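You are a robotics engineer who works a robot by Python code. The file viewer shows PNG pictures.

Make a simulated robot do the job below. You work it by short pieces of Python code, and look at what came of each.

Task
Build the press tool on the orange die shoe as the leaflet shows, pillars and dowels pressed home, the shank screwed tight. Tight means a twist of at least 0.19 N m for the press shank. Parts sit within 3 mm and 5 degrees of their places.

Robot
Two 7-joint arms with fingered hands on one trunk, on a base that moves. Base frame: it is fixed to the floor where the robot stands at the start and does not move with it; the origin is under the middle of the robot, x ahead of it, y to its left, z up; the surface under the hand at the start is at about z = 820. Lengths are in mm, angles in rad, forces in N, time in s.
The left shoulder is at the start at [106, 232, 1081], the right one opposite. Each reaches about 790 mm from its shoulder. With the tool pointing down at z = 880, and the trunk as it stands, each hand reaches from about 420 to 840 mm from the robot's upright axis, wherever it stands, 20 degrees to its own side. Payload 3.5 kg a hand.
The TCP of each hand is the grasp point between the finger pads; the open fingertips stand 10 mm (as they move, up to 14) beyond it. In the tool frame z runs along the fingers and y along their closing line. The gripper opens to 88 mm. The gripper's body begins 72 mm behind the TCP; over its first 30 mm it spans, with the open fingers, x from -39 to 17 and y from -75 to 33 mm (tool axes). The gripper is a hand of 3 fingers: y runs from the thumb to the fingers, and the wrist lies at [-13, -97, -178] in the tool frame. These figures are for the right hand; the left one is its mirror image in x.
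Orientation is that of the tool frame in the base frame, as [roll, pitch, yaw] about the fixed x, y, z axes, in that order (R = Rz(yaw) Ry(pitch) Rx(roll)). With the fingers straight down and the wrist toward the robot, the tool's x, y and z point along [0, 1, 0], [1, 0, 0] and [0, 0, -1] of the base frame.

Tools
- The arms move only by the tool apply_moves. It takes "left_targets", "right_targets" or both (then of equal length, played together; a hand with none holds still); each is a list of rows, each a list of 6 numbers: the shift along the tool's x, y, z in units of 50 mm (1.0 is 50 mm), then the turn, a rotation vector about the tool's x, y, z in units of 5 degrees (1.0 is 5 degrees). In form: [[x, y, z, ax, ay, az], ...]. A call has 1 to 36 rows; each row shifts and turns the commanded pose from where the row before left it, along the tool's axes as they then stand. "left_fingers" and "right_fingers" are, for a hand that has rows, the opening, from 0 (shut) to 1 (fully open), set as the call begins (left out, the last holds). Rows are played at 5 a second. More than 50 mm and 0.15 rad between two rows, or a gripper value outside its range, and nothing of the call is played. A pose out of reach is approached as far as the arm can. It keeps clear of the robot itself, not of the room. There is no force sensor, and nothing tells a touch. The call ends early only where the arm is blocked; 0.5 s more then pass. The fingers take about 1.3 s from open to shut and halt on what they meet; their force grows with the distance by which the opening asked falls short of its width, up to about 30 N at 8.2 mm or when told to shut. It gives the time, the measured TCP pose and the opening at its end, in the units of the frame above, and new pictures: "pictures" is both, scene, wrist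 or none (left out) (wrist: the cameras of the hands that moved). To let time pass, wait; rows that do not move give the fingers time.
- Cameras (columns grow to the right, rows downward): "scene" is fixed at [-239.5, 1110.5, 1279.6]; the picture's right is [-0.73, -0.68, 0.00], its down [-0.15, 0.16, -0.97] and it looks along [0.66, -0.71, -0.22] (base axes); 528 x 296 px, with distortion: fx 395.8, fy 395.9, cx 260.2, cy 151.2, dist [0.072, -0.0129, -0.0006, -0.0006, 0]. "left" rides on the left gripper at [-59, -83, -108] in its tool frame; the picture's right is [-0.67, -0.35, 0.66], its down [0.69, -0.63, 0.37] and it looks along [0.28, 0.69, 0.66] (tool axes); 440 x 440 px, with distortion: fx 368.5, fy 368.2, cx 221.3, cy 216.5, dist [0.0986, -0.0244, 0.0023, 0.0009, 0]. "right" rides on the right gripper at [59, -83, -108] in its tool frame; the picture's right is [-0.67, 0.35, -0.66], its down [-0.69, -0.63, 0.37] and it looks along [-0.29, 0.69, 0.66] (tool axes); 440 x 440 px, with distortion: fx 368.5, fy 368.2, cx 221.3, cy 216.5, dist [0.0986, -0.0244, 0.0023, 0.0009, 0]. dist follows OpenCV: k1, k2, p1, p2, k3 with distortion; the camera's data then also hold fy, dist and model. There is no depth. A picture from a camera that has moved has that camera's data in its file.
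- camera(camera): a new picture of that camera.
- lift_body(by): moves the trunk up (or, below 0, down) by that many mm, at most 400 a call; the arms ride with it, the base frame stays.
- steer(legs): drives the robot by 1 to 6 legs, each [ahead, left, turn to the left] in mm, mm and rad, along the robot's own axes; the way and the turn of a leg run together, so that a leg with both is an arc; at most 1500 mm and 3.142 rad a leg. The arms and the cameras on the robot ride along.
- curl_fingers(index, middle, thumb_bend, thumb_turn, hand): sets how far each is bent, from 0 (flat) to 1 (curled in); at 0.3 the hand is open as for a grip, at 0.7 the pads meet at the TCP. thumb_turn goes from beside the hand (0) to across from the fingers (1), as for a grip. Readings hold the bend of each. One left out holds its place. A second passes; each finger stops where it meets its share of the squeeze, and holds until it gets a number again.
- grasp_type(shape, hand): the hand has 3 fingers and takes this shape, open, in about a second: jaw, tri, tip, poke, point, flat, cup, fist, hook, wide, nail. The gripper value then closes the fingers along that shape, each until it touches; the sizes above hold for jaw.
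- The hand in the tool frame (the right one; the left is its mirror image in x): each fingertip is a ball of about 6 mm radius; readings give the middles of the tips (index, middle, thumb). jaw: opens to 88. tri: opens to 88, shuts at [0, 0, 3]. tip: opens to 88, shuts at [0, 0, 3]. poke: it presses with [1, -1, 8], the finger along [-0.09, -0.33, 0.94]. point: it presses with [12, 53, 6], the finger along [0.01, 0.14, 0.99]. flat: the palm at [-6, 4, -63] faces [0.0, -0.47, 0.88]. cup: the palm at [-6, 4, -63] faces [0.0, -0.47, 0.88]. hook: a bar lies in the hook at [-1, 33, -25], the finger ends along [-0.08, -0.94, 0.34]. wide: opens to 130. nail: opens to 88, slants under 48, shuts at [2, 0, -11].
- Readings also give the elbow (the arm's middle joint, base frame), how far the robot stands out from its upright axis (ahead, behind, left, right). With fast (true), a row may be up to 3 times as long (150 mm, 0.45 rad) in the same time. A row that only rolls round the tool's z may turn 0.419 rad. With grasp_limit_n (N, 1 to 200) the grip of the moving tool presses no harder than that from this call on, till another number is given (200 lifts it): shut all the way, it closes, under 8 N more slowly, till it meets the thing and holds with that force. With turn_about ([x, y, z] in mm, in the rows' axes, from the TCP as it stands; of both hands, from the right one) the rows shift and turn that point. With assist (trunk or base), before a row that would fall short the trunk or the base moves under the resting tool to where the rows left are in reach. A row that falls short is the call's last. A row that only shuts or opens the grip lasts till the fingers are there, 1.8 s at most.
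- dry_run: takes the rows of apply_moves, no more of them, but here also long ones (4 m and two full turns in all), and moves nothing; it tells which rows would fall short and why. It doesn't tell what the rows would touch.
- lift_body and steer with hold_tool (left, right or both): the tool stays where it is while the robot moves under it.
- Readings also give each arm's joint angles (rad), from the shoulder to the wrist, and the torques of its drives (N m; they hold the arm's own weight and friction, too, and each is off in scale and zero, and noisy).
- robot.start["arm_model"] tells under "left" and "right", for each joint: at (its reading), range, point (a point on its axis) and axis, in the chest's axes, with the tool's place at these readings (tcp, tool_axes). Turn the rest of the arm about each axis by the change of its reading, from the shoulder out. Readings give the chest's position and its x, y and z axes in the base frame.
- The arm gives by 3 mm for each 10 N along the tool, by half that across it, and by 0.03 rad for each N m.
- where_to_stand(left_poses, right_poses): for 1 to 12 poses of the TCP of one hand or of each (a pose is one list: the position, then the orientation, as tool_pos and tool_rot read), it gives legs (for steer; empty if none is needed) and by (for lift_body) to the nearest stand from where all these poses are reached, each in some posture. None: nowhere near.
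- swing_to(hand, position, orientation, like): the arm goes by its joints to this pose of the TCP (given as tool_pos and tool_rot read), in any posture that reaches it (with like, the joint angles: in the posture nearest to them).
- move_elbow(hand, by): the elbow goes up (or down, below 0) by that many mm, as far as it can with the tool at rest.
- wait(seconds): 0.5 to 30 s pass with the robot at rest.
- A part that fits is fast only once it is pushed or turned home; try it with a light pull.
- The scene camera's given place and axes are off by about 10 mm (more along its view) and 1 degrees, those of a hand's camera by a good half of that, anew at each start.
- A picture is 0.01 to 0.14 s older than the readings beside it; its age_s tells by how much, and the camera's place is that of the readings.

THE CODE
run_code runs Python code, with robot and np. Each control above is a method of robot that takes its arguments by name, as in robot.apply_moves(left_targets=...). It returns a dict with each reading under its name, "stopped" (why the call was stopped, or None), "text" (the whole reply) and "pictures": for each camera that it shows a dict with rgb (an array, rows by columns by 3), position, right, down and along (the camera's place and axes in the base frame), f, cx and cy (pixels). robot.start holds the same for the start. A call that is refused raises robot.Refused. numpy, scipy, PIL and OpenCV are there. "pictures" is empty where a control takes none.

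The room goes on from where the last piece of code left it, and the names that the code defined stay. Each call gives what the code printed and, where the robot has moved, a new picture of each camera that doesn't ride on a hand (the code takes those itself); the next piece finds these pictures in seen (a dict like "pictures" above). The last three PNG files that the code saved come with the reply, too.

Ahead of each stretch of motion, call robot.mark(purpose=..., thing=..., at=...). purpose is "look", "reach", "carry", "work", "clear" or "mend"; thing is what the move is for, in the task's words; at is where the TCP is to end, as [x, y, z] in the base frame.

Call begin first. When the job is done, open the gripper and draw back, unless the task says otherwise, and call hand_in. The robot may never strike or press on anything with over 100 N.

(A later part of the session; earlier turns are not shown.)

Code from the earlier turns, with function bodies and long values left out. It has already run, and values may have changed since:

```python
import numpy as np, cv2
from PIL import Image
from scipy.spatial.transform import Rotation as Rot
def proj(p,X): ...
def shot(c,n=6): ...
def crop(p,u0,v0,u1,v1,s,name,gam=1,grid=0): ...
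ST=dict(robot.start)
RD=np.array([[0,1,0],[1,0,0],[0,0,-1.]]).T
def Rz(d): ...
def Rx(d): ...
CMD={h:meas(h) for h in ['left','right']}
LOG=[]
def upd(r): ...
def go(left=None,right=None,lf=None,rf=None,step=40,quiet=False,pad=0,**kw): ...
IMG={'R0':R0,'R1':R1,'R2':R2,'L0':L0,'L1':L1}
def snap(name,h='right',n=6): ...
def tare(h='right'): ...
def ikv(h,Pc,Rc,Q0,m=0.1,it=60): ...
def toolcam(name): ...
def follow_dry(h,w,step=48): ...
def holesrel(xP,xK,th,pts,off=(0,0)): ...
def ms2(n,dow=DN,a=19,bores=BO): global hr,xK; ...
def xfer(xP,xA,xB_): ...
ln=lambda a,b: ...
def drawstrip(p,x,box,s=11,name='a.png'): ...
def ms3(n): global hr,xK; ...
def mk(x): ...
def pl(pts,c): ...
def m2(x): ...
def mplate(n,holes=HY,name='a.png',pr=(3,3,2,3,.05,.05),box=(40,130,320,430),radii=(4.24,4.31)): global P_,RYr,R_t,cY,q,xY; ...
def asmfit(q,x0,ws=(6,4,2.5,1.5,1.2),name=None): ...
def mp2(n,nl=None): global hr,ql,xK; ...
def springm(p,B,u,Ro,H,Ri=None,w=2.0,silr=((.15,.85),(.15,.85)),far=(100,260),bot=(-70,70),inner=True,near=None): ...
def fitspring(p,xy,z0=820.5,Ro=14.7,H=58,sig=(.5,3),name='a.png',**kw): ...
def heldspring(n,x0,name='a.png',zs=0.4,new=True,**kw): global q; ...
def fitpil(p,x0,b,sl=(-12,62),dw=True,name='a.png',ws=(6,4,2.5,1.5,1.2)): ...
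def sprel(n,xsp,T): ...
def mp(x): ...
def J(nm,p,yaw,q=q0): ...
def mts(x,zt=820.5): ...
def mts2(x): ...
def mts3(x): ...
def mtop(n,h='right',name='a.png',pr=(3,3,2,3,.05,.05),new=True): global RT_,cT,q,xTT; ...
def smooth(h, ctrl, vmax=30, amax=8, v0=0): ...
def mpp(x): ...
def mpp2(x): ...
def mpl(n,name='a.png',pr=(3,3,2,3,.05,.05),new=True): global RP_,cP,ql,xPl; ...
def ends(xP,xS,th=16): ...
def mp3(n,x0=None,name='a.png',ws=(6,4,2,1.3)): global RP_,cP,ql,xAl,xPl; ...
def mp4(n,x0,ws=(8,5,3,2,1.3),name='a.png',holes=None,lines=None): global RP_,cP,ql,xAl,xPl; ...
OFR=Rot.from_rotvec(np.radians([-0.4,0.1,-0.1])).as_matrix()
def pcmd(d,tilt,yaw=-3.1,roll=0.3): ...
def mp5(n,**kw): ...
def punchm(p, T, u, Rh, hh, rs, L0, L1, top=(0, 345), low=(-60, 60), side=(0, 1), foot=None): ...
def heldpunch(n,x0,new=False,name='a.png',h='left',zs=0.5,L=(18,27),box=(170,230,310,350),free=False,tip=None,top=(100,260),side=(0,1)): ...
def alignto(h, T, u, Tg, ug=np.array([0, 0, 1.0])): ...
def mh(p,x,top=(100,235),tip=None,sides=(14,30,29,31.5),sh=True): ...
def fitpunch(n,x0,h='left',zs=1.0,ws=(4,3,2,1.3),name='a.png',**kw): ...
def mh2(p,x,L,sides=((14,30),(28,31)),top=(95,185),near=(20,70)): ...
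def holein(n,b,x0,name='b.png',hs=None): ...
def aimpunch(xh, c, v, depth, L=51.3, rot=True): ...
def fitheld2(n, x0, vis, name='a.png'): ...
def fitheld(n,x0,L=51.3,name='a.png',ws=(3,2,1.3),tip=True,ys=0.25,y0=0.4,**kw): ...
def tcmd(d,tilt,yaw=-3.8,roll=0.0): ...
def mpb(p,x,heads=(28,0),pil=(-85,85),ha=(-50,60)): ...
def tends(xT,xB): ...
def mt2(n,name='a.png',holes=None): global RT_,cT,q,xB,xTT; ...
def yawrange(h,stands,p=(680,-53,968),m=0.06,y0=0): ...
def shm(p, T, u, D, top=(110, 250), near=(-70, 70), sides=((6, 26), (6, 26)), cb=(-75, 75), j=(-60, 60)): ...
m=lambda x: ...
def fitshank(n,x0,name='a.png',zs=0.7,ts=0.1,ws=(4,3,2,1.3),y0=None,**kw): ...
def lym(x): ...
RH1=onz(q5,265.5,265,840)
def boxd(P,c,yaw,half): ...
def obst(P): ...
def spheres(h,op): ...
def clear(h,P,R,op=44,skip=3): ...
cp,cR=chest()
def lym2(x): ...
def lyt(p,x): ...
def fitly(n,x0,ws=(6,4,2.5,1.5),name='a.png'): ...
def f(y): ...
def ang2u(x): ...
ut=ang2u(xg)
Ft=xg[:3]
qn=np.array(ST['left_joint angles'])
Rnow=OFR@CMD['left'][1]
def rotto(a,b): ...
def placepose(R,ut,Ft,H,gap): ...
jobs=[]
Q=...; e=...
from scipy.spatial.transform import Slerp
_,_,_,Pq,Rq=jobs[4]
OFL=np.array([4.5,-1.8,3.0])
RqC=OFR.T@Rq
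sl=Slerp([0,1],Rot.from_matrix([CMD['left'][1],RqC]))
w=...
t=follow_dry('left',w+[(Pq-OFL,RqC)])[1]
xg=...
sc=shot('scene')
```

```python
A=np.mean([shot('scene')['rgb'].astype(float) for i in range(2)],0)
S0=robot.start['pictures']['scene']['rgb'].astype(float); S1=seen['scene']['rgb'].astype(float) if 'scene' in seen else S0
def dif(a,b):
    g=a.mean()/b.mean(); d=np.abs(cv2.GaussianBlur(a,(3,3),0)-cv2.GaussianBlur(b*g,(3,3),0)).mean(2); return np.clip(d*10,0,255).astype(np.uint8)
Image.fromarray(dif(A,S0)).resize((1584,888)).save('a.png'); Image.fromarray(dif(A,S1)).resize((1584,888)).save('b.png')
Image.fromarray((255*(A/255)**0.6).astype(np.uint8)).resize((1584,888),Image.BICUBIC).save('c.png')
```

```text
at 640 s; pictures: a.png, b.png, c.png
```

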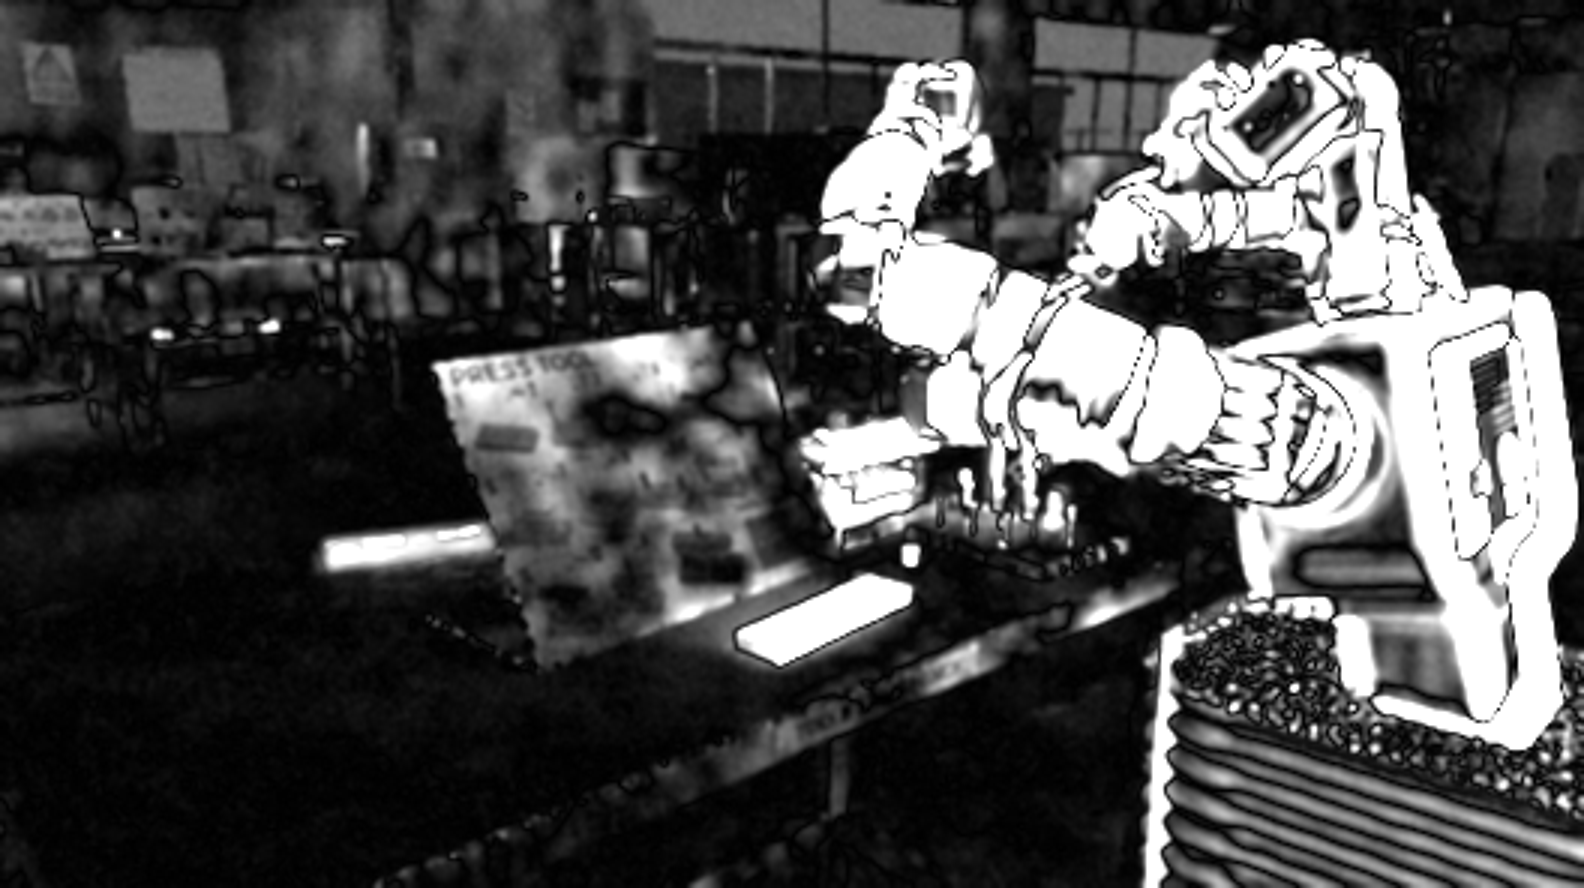

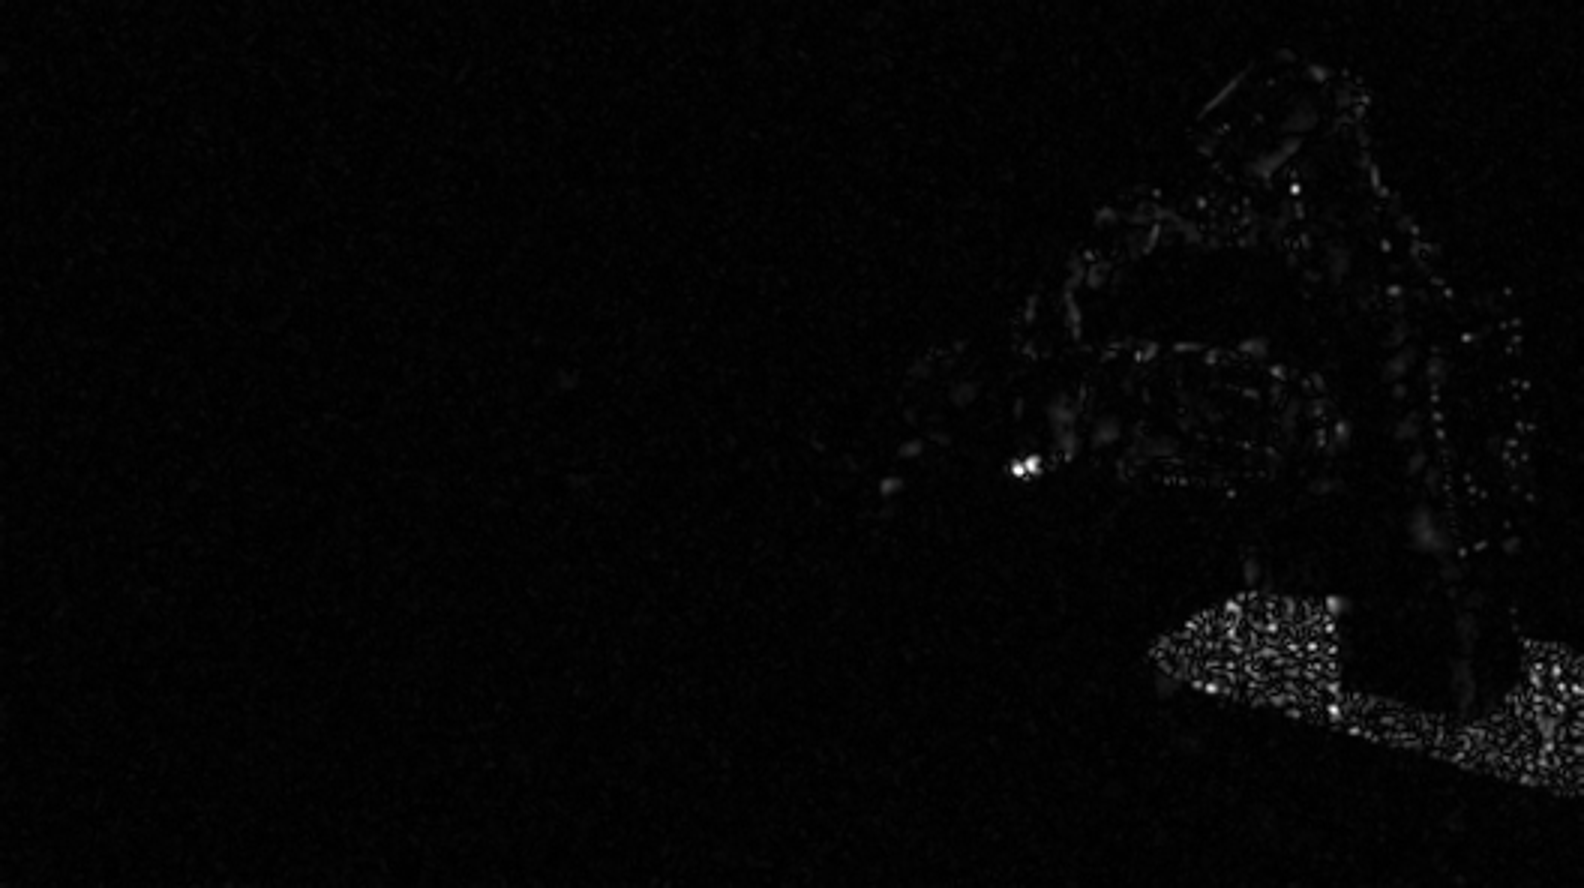

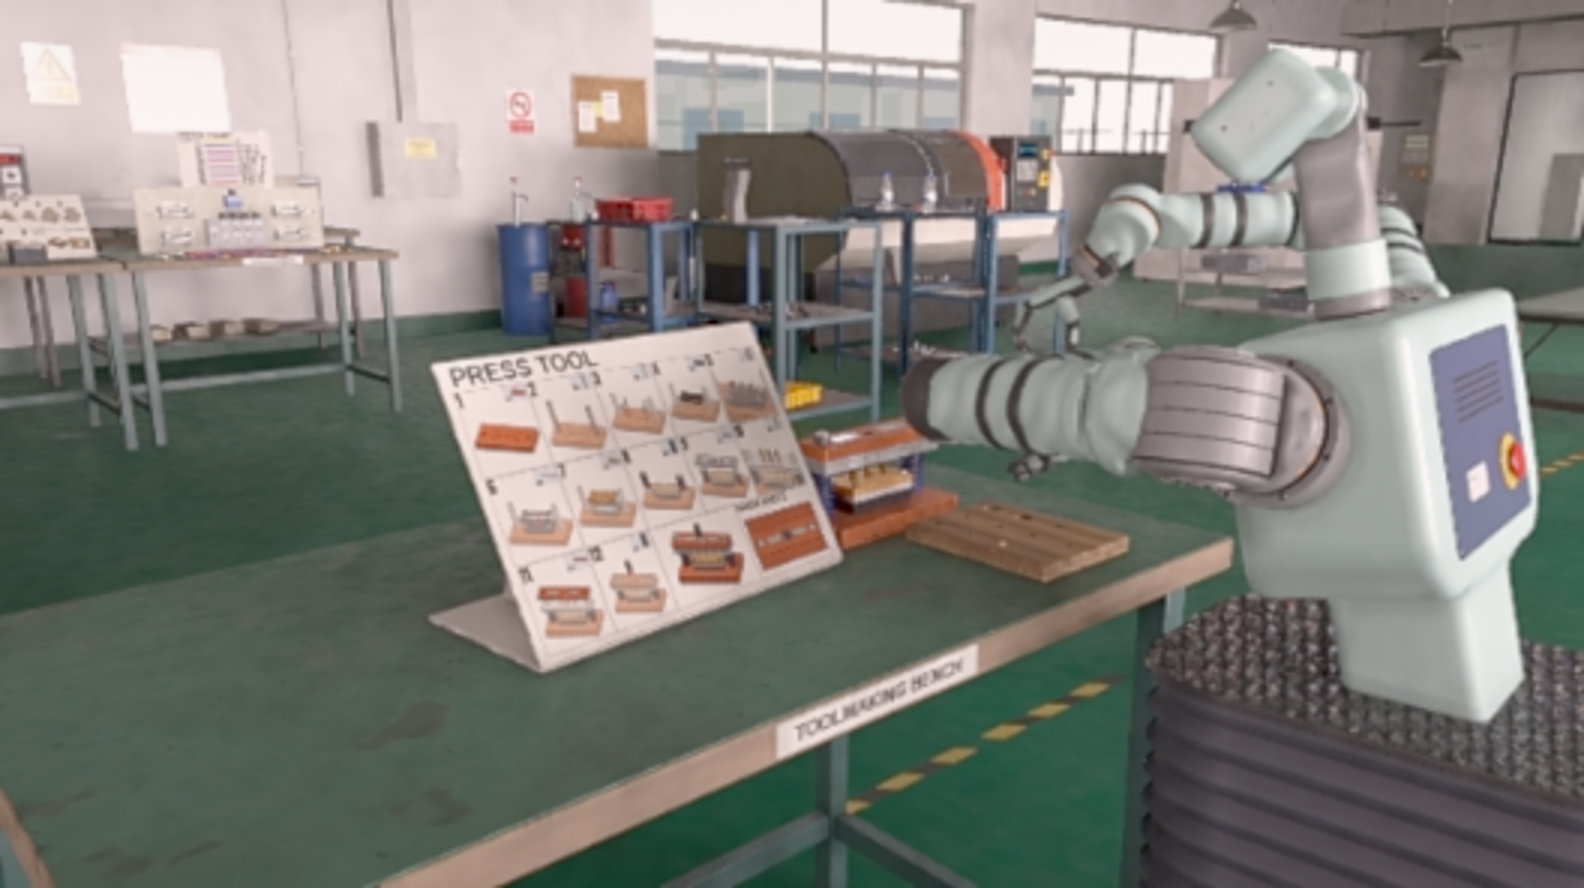

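```python
ql=snap('L137','left'); crop(ql,0,0,440,440,2.4,'a.png',gam=.5,grid=20)
crop(ql,60,170,280,350,5,'b.png',gam=.4,grid=20)
r=upd(robot.dry_run(left_targets=[[0,0,0,0,0,0]])) if False else None
print(ST['left_bend'],ST['left_joint torques'])
print(LOG[-1][-900:])
```

```text
L137 tool [ 518.37 -147.79  892.75] err [ 5.69 -0.87  2.52] [-0.23  0.12  0.41] tips [[-4.8, -1.3, 2.2], [9.3, 3.5, 3.1], [2.0, 3.2, 0.6]]
[0.72, 0.71, 0.71, 1.0] [10.39, 2.38, 5.85, 1.42, -0.44, -0.09, -0.09]
left_joint angles: [1.749, 0.211, -1.323, 1.751, 1.267, -2.033, 0.96]
left_joint torques: [10.39, 2.38, 5.85, 1.42, -0.44, -0.09, -0.09]
left_elbow: [432.8, 133.6, 1044.2]
right_tool_pos: [589.7, -320.9, 1015.8]
right_tool_rot: [3.141, 0.0, 1.744]
right_gripper_width: 43.7
right_shape: jaw
right_bend: [0.5, 0.51, 0.5, 1.0]
right_fingertips: [[4.8, 28.3, 3.0], [-9.1, 28.5, 3.3], [-0.6, -29.4, 1.7]]
right_joint angles: [2.084, 1.614, -1.614, 1.932, -1.915, 1.206, -2.819]
right_joint torques: [11.25, 0.2, 5.73, -1.75, -0.08, -0.33, 0.07]
right_elbow: [257.6, -516.3, 1187.0]
left joints allow a turn about the tool's z of: [1.571, -1.571]
trunk travel left (down, up): [-150.0, 305.0]
robot x, y, heading: [30.6, -27.2, -0.001]
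stands out: [615.0, 259.0, 304.0, 565.0]
chest position: [80.1, -30.6, 1067.8]
chest axes: [[0.9693, 0.0012, -0.2459], [-0.0008, 1.0, 0.0018], [0.2459, -0.0016, 0.9693]]
at 640 s; pictures: a.png, b.png
```

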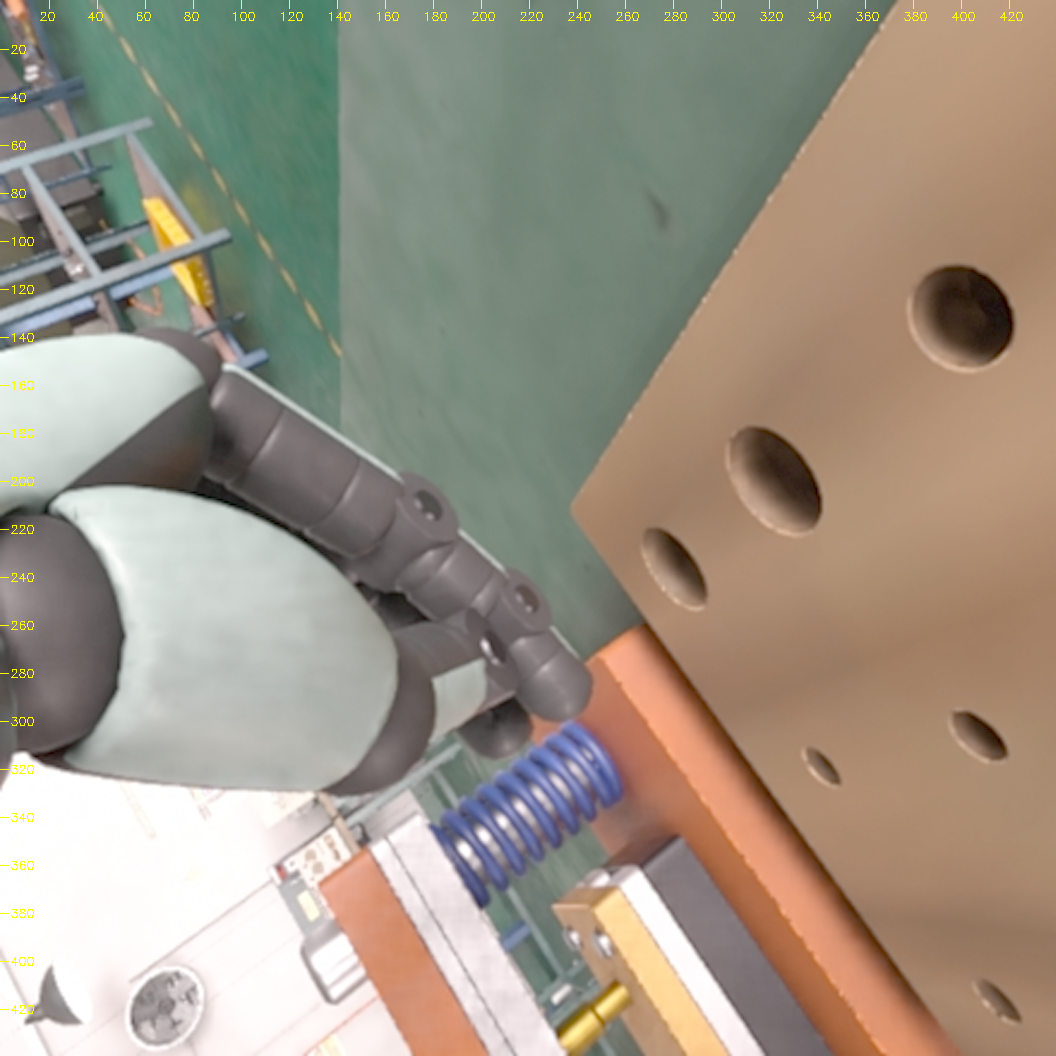

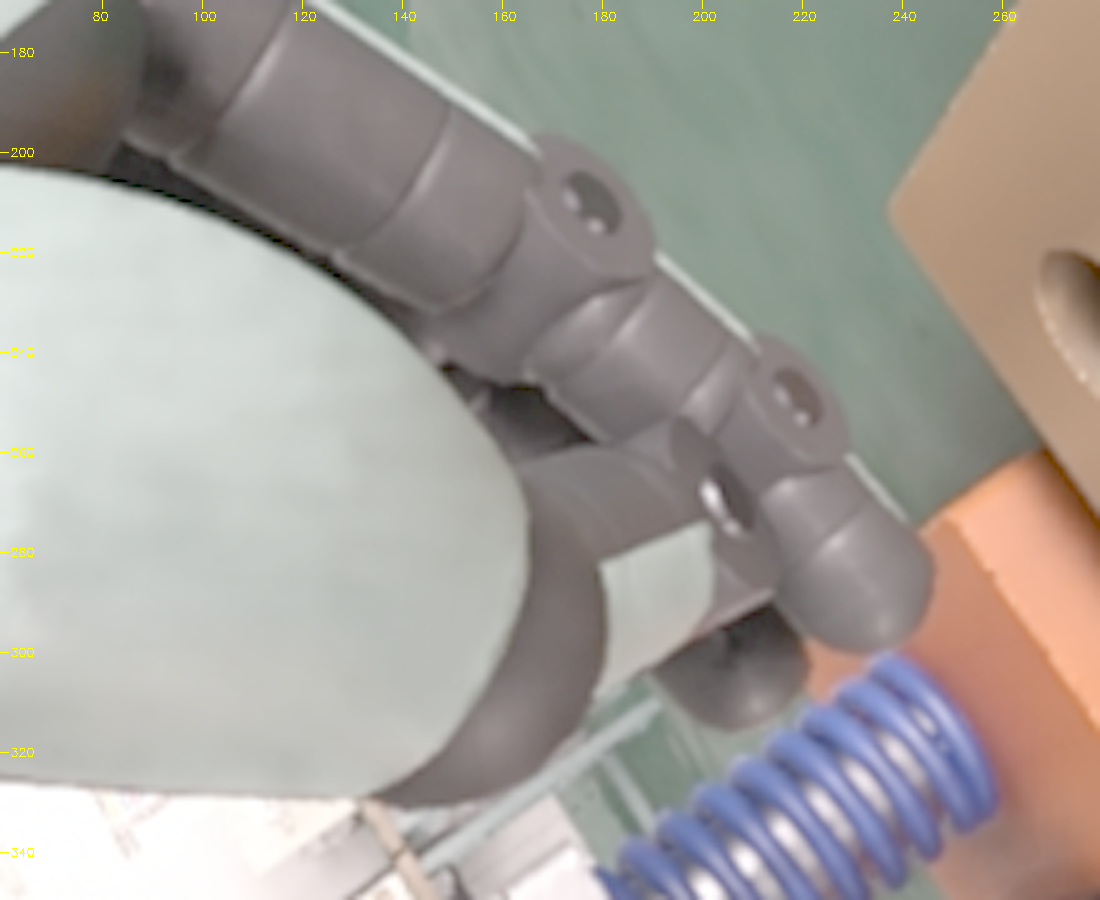

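```python
import inspect
ps=shot('scene',6); 
crop(ps,0,0,528,296,3,'s.png',gam=0.8)
pl=snap('L138','left'); pr=snap('R237','right')
crop(pl,0,0,440,440,2,'l.png',gam=0.7); crop(pr,0,0,440,440,2,'r.png',gam=0.7)
print(ST['text'] if 'text' in ST else ST.keys())
```

```text
L138 tool [ 518.37 -147.79  892.75] err [ 5.69 -0.87  2.52] [-0.23  0.12  0.41] tips [[-4.8, -1.3, 2.2], [9.3, 3.5, 3.1], [2.0, 3.2, 0.6]]
R237 tool [ 589.74 -320.73 1015.04] err [ 4.74 -0.73  0.04] [-0.2   0.13  0.11] tips [[4.8, 28.3, 3.0], [-9.1, 28.5, 3.3], [-0.6, -29.4, 1.7]]
t: 0.0
left_tool_pos: [563.3, 112.3, 1145.2]
left_tool_rot: [-3.14, 0.0, 1.572]
left_gripper_width: 87.6
left_shape: jaw
left_bend: [0.3, 0.3, 0.3, 0.97]
left_fingertips: [[-5.0, 49.0, 1.5], [9.2, 49.7, 3.1], [0.1, -50.0, 1.5]]
left_joint angles: [2.032, 0.984, -0.974, 1.635, 2.112, -2.159, 1.813]
left_joint torques: [11.07, 2.39, 5.19, -1.08, -0.31, 0.11, -0.07]
left_elbow: [354.5, 358.6, 1193.3]
right_tool_pos: [479.0, -291.3, 1154.5]
right_tool_rot: [-3.14, -0.003, 1.572]
right_gripper_width: 87.5
right_shape: jaw
right_bend: [0.3, 0.3, 0.3, 0.97]
right_fingertips: [[5.5, 49.0, 1.8], [-9.7, 50.2, 3.0], [0.4, -50.4, 0.2]]
right_joint angles: [1.859, 1.609, -0.808, 1.939, -2.189, 2.047, -3.009]
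right_joint torques: [9.91, 1.76, 4.6, -2.02, -0.17, -0.28, 0.08]
right_elbow: [225.2, -492.9, 1180.3]
trunk travel left (down, up): [-150.0, 305.0]
robot x, y, heading: [4.9, 0.4, -0.001]
stands out: [626.0, 234.0, 429.0, 559.0]
chest position: [48.1, -0.5, 1066.5]
chest axes: [[0.9694, 0.0002, -0.2456], [0.0, 1.0, 0.0007], [0.2456, -0.0007, 0.9694]]
at 640 s; pictures: s.png, l.png, r.png
```

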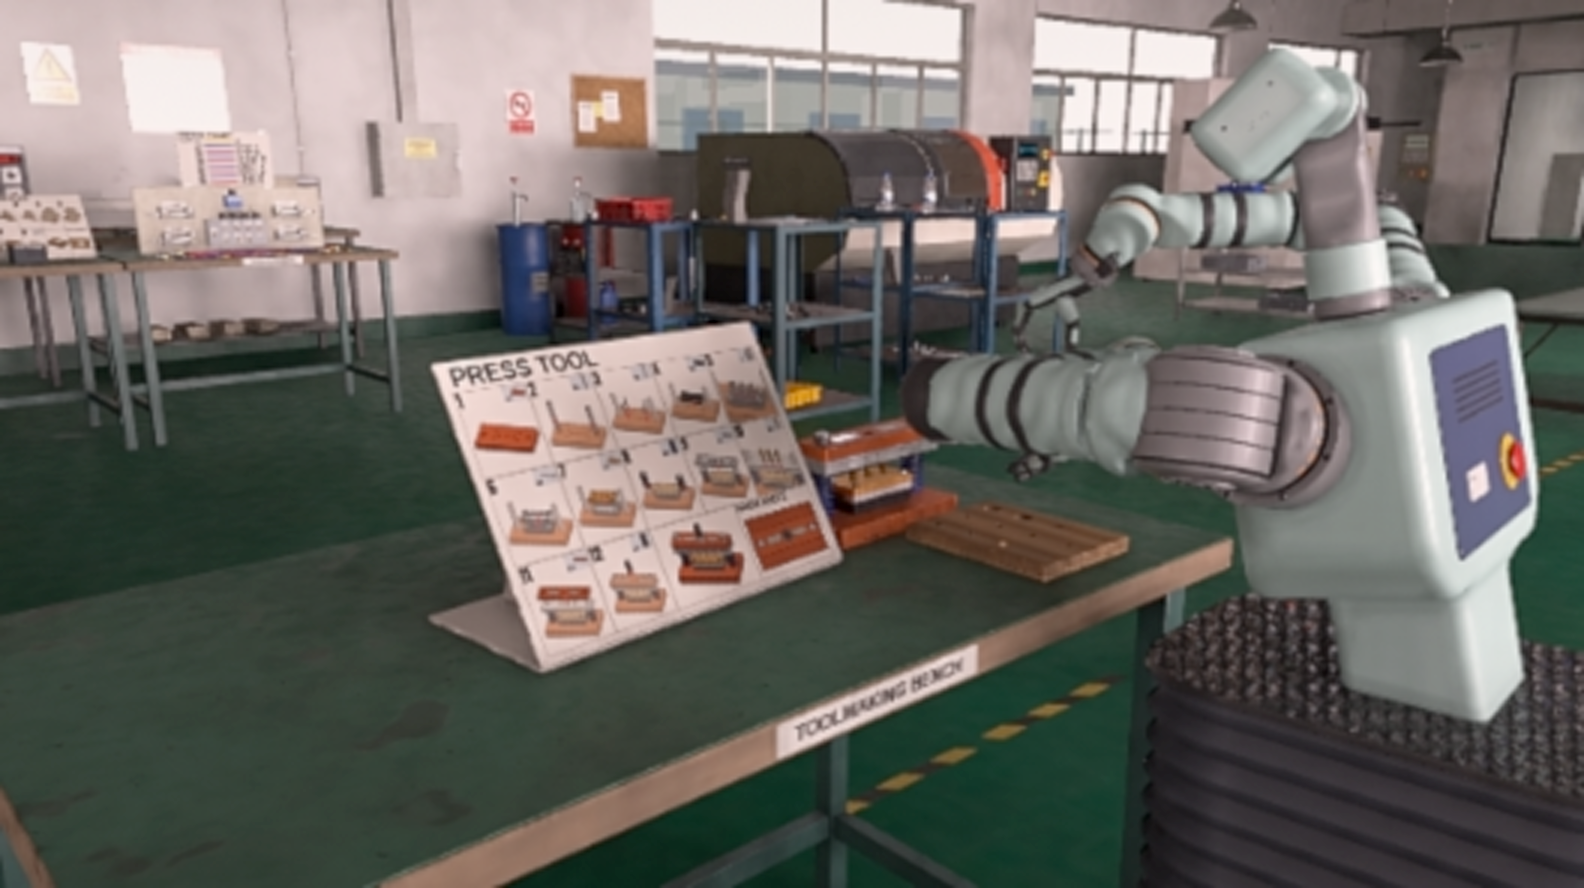

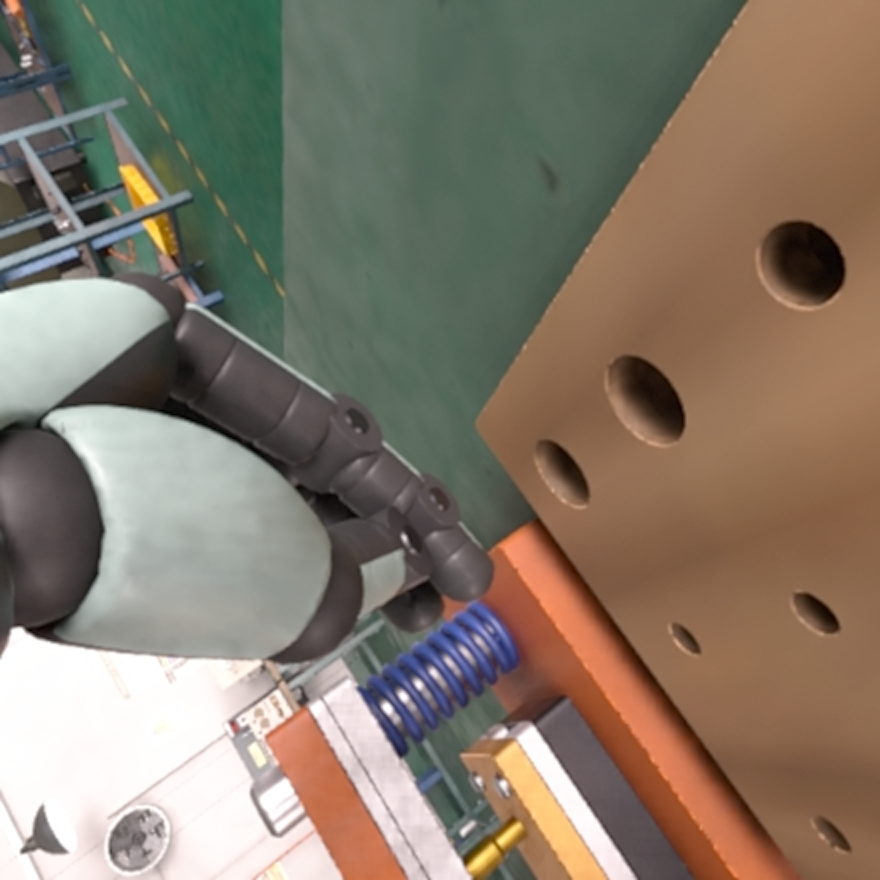

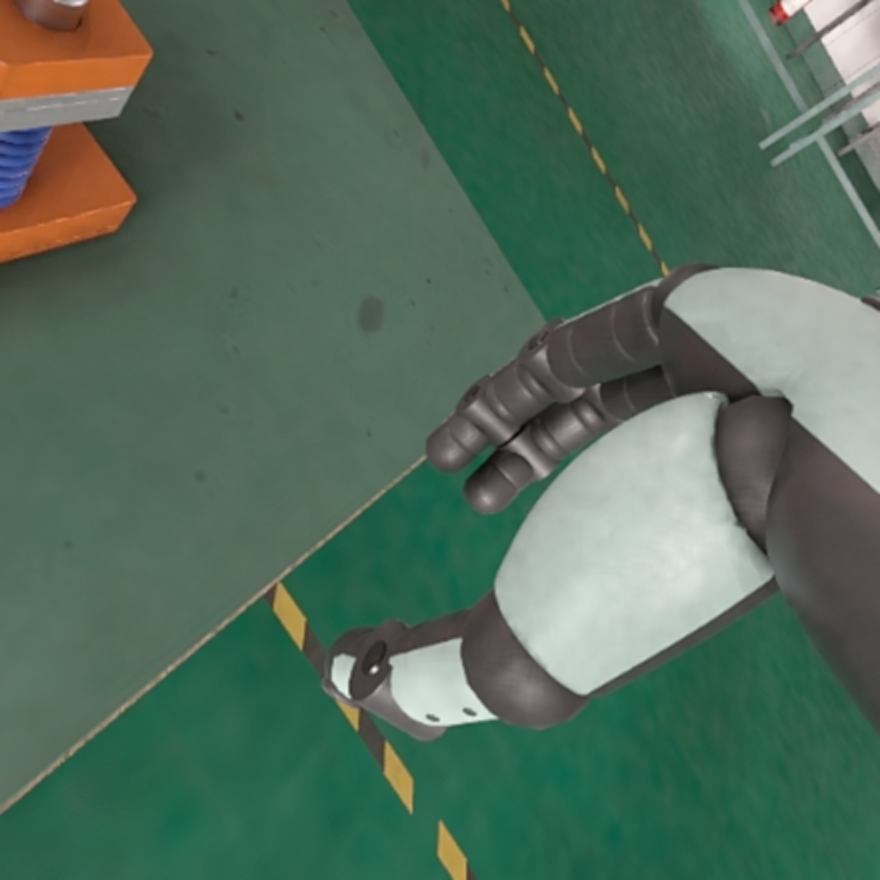

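```python
ps=shot('scene',16)
crop(ps,255,110,385,200,10,'s.png',gam=0.7,grid=20)
pl=shot('left',16)
crop(pl,40,140,260,340,5,'l.png',gam=0.5,grid=20)
print(LOG[-1]); print(LOG[-2]); print(LOG[-3])
```

```text
t: 638.5
left_tool_pos: [518.2, -149.7, 892.3]
left_tool_rot: [-2.718, -0.86, 0.094]
left_gripper_width: 0.0
left_shape: jaw
left_bend: [0.72, 0.71, 0.71, 1.0]
left_fingertips: [[-4.8, -1.3, 2.2], [9.3, 3.5, 3.1], [2.0, 3.2, 0.6]]
left_joint angles: [1.749, 0.211, -1.323, 1.751, 1.267, -2.033, 0.96]
left_joint torques: [10.39, 2.38, 5.85, 1.42, -0.44, -0.09, -0.09]
left_elbow: [432.8, 133.6, 1044.2]
right_tool_pos: [589.7, -320.9, 1015.8]
right_tool_rot: [3.141, 0.0, 1.744]
right_gripper_width: 43.7
right_shape: jaw
right_bend: [0.5, 0.51, 0.5, 1.0]
right_fingertips: [[4.8, 28.3, 3.0], [-9.1, 28.5, 3.3], [-0.6, -29.4, 1.7]]
right_joint angles: [2.084, 1.614, -1.614, 1.932, -1.915, 1.206, -2.819]
right_joint torques: [11.25, 0.2, 5.73, -1.75, -0.08, -0.33, 0.07]
right_elbow: [257.6, -516.3, 1187.0]
left joints allow a turn about the tool's z of: [1.571, -1.571]
trunk travel left (down, up): [-150.0, 305.0]
robot x, y, heading: [30.6, -27.2, -0.001]
stands out: [615.0, 259.0, 304.0, 565.0]
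chest position: [80.1, -30.6, 1067.8]
chest axes: [[0.9693, 0.0012, -0.2459], [-0.0008, 1.0, 0.0018], [0.2459, -0.0016, 0.9693]]
t: 634.6
left_tool_pos: [573.0, 72.7, 849.0]
left_tool_rot: [3.139, 0.262, 0.874]
left_gripper_width: 16.5
left_shape: jaw
left_bend: [0.61, 0.65, 0.61, 0.98]
left_fingertips: [[-1.3, 15.9, 3.8], [9.0, 12.6, 1.8], [-6.3, -14.5, 1.8]]
left_joint angles: [1.066, 0.918, -0.668, 1.845, 1.663, -1.344, 0.724]
left_joint torques: [11.14, 4.68, 6.29, 2.88, 0.13, 0.76, -0.1]
left_elbow: [350.2, 395.9, 957.0]
right_tool_pos: [590.3, -320.6, 1014.9]
right_tool_rot: [3.141, 0.002, 1.744]
right_gripper_width: 43.7
right_shape: jaw
right_bend: [0.5, 0.51, 0.5, 1.0]
right_fingertips: [[4.8, 28.3, 3.0], [-9.1, 28.5, 3.3], [-0.6, -29.4, 1.7]]
right_joint angles: [2.084, 1.618, -1.614, 1.932, -1.913, 1.206, -2.82]
right_joint torques: [11.73, 0.11, 5.58, -1.83, -0.09, -0.3, 0.06]
right_elbow: [260.3, -515.6, 1185.4]
left joints allow a turn about the tool's z of: [1.745, -2.269]
trunk travel left (down, up): [-150.0, 305.0]
robot x, y, heading: [30.6, -27.2, -0.001]
stands out: [615.0, 259.0, 496.0, 564.0]
chest position: [81.6, -28.4, 1066.5]
chest axes: [[0.9691, 0.0008, -0.2465], [-0.0008, 1.0, 0.0004], [0.2465, -0.0002, 0.9691]]
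t: 633.4
left_tool_pos: [574.8, 72.5, 835.7]
left_tool_rot: [3.139, 0.262, 0.874]
left_gripper_width: 16.7
left_shape: jaw
left_bend: [0.63, 0.6, 0.61, 1.0]
left_fingertips: [[-11.2, 13.4, 3.2], [7.1, 17.6, 4.2], [0.9, -15.1, 2.2]]
left_joint angles: [1.042, 0.901, -0.67, 1.822, 1.639, -1.323, 0.693]
left_joint torques: [10.45, 4.34, 5.71, 2.95, 0.07, 0.54, -0.05]
left_elbow: [343.4, 389.6, 947.0]
right_tool_pos: [590.3, -320.6, 1014.9]
right_tool_rot: [3.141, 0.002, 1.744]
right_gripper_width: 43.7
right_shape: jaw
right_bend: [0.5, 0.51, 0.5, 1.0]
right_fingertips: [[4.8, 28.3, 3.0], [-9.1, 28.5, 3.3], [-0.6, -29.4, 1.7]]
right_joint angles: [2.084, 1.618, -1.614, 1.932, -1.913, 1.206, -2.82]
right_joint torques: [11.81, 0.63, 5.71, -1.49, -0.06, -0.25, 0.05]
right_elbow: [260.3, -515.6, 1185.4]
left joints allow a turn about the tool's z of: [1.745, -2.443]
trunk travel left (down, up): [-150.0, 305.0]
robot x, y, heading: [30.6, -27.2, -0.001]
stands out: [615.0, 259.0, 494.0, 564.0]
chest position: [81.5, -28.4, 1066.5]
chest axes: [[0.9692, 0.0008, -0.2464], [-0.0008, 1.0, 0.0004], [0.2464, -0.0002, 0.9692]]
at 640 s; pictures: s.png, l.png
```

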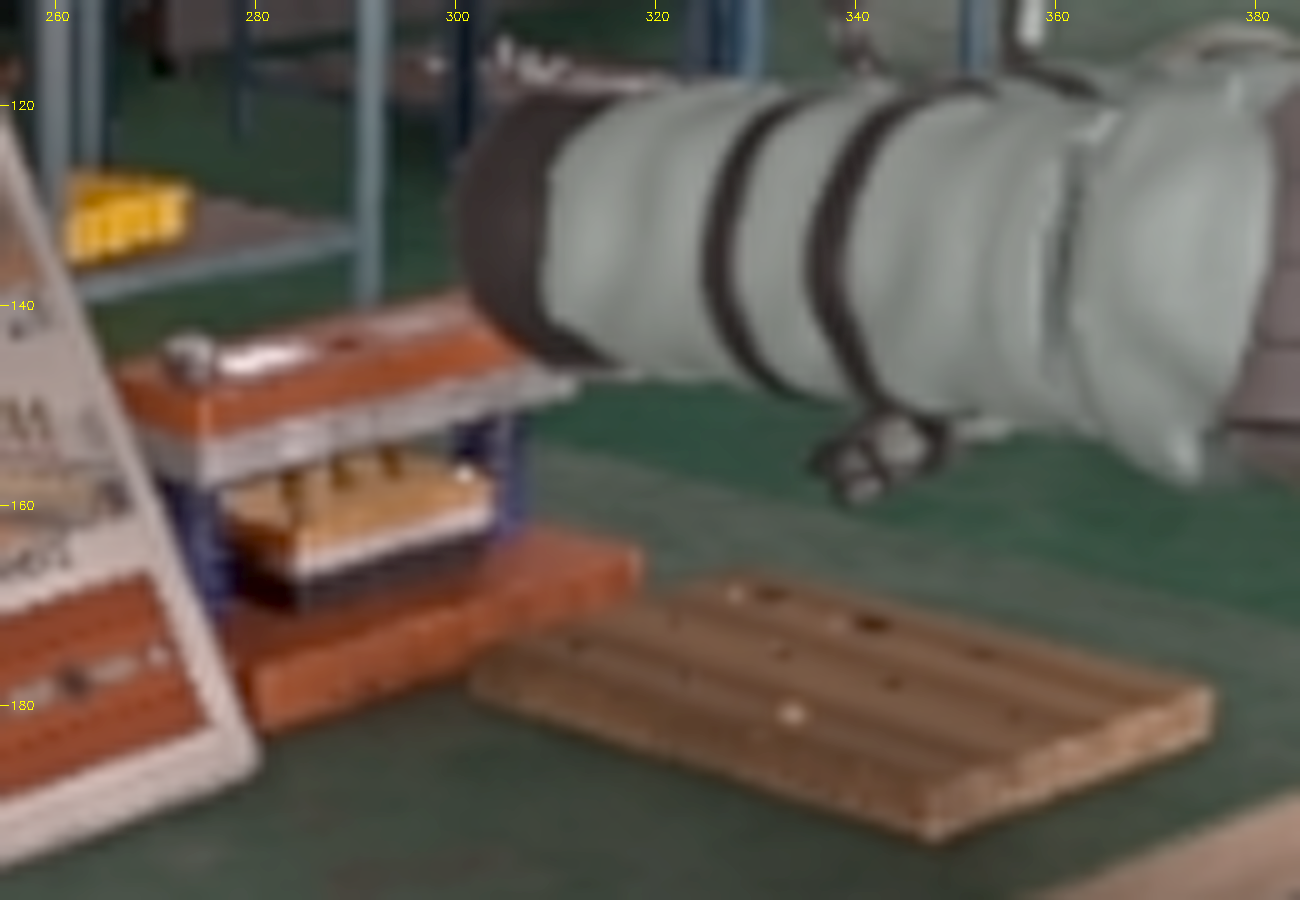

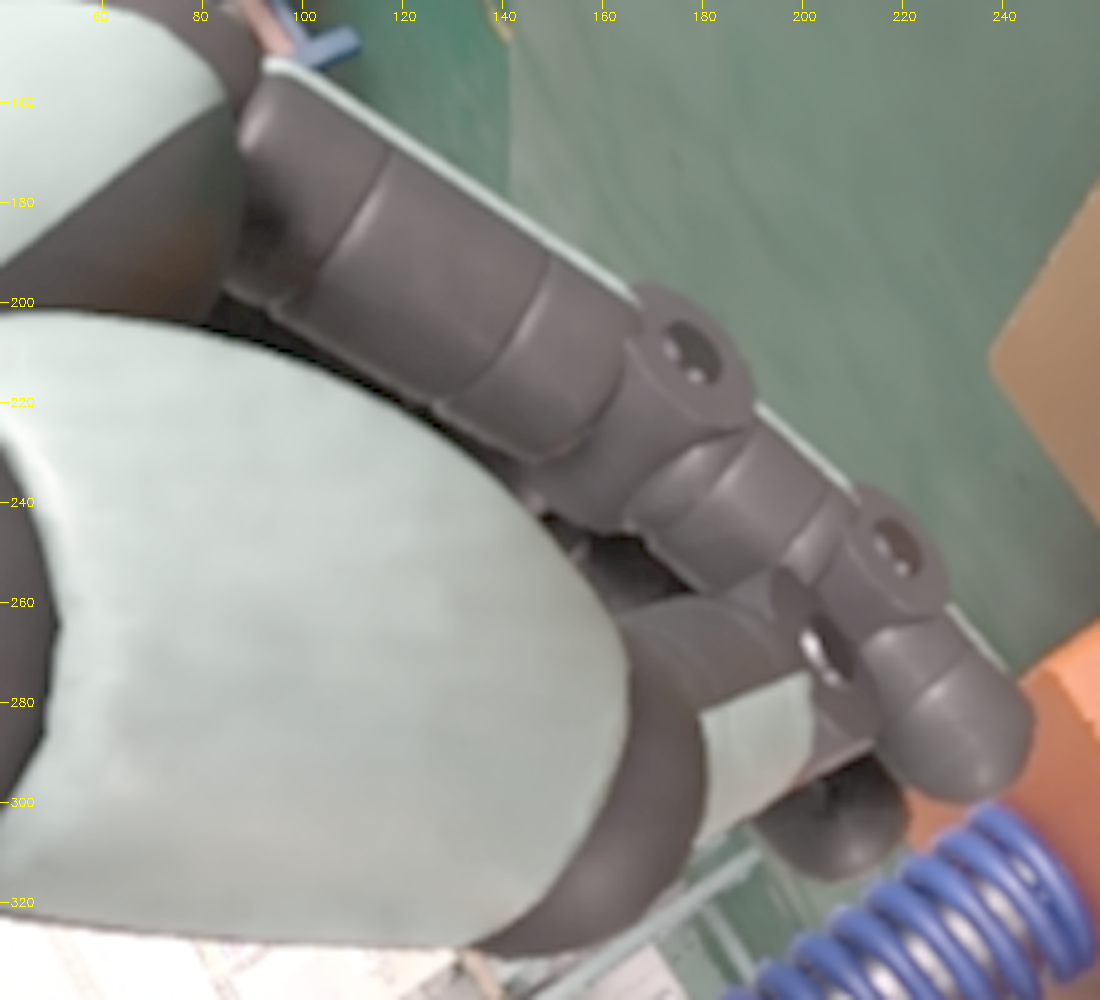

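```python
print(RD, OFR)
P=np.array([600,-30,1030.]); R=Rz(15)@RD
w=smooth('left',[((525,-130,950),None),(P,R)],vmax=40,amax=10)
print(follow_dry('left',w)); print([clear('left',a,b,88,0) for a,b,c in w])
```

```text
[[ 0.  1.  0.]
 [ 1.  0.  0.]
 [ 0.  0. -1.]] [[ 1.    0.    0.  ]
 [-0.    1.    0.01]
 [-0.   -0.01  1.  ]]
(29, 'every row is in reach\nleft fingertips at the last pose, as now bent (base frame): [[602.0, -37.0, 1032.0], [603.0, -21.0, 1030.0], [613.0, -27.0, 1035.0]]')
[(36, 'rack', 0), (58, 'rack', 0), (83, 'rack', 0), (76, 'tool', 1), (68, 'tool', 1), (63, 'tool', 1), (62, 'tool', 1), (61, 'tool', 0), (61, 'tool', 0), (63, 'tool', 0), (65, 'tool', 0), (68, 'tool', 0), (70, 'tool', 0), (71, 'tool', 0), (72, 'tool', 0), (72, 'tool', 0), (71, 'tool', 0), (71, 'tool', 0)]
at 640 s; pictures: scene
```

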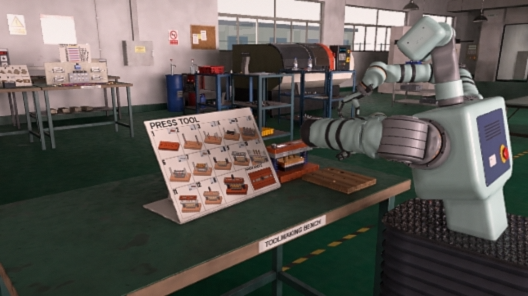

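```python
TCL=toolcam('L138'); TCR=toolcam('R237')
def camat(h,P,R):
    c=dict(TCL if h=='left' else TCR); c['position']=np.array(P)+R@c['position']
    for k in ('right','down','along'): c[k]=R@c[k]
    return c
pts=np.array([(620,80,833),(700,80,833),(780,60,833),(660,130,833),(720,200,833),(720,400,833),(800,100,833),(900,100,833),(800,-50,833),(590,-20,833),(680,-53,937)])
for P,yaw in [((600,-30,1030),15),((600,-30,1030),0),((620,-10,1020),30),((640,0,1020),15),((660,0,1020),0)]:
    print(P,yaw,proj(camat('left',P,Rz(yaw)@RD),pts).round().astype(int).tolist())
```

```text
(600, -30, 1030) 15 [[272, 371], [252, 289], [251, 219], [223, 345], [173, 315], [77, 370], [222, 222], [210, 165], [329, 151], [394, 373], [320, 197]]
(600, -30, 1030) 0 [[280, 409], [242, 327], [227, 258], [223, 395], [163, 378], [61, 474], [199, 268], [177, 216], [288, 180], [400, 376], [292, 210]]
(620, -10, 1020) 30 [[286, 358], [281, 268], [294, 191], [240, 316], [194, 272], [99, 298], [262, 187], [261, 118], [405, 129], [423, 402], [387, 203]]
(640, 0, 1020) 15 [[309, 413], [281, 313], [276, 232], [248, 377], [187, 338], [81, 394], [242, 234], [227, 170], [368, 156], [470, 430], [385, 217]]
(660, 0, 1020) 0 [[344, 475], [287, 364], [263, 278], [267, 448], [189, 418], [70, 524], [228, 288], [199, 227], [335, 188], [519, 450], [379, 234]]
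at 640 s; pictures: none, as the robot has not moved
```

```python
P=np.array([610,-25,1020.]); R=Rz(35)@RD
print(proj(camat('left',P,R),pts).round().astype(int).tolist())
w=smooth('left',[((525,-130,950),None),(P,R)],vmax=32,amax=10)
print(len(w),follow_dry('left',w)); print(min(clear('left',a,b,0,0) for a,b,c in w))
```

```text
[[272, 335], [274, 251], [293, 177], [233, 295], [193, 250], [104, 269], [263, 171], [268, 102], [406, 122], [392, 384], [368, 197]]
24 (24, 'every row is in reach\nleft fingertips at the last pose, as now bent (base frame): [[615.0, -32.0, 1023.0], [610.0, -17.0, 1021.0], [622.0, -20.0, 1026.0]]')
(48, 'rack', 0)
at 640 s; pictures: scene
```

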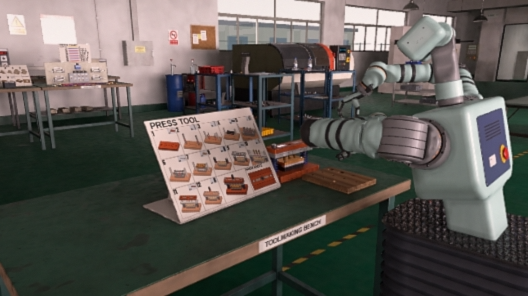

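```python
robot.mark(purpose='mend',thing='look for the dropped press shank',at=[610,-25,1020])
r=go(left=w)
pl=snap('L139','left'); crop(pl,0,0,440,440,2,'l.png',gam=0.7,grid=40)
ps=shot('scene',8); crop(ps,0,0,528,296,3,'s.png',gam=0.8)
```

```text
left t 645.3 pos [ 616.1  -25.3 1022.6] err [ 6.1 -0.3  2.6] deg [ 0.01  0.19 -0.04] w 0.0 q [ 2.12  0.55 -1.38  1.39  2.11 -2.26  2.64]
["left joints allow a turn about the tool's z of: [2.793, -0.698]"]
L139 tool [ 614.86  -26.   1022.  ] err [ 4.86 -1.    2.  ] [-0.03  0.4  -0.13] tips [[-5.0, -4.2, 0.4], [10.5, 1.3, 2.9], [1.2, 9.0, -2.5]]
at 645 s; pictures: scene, l.png, s.png
```

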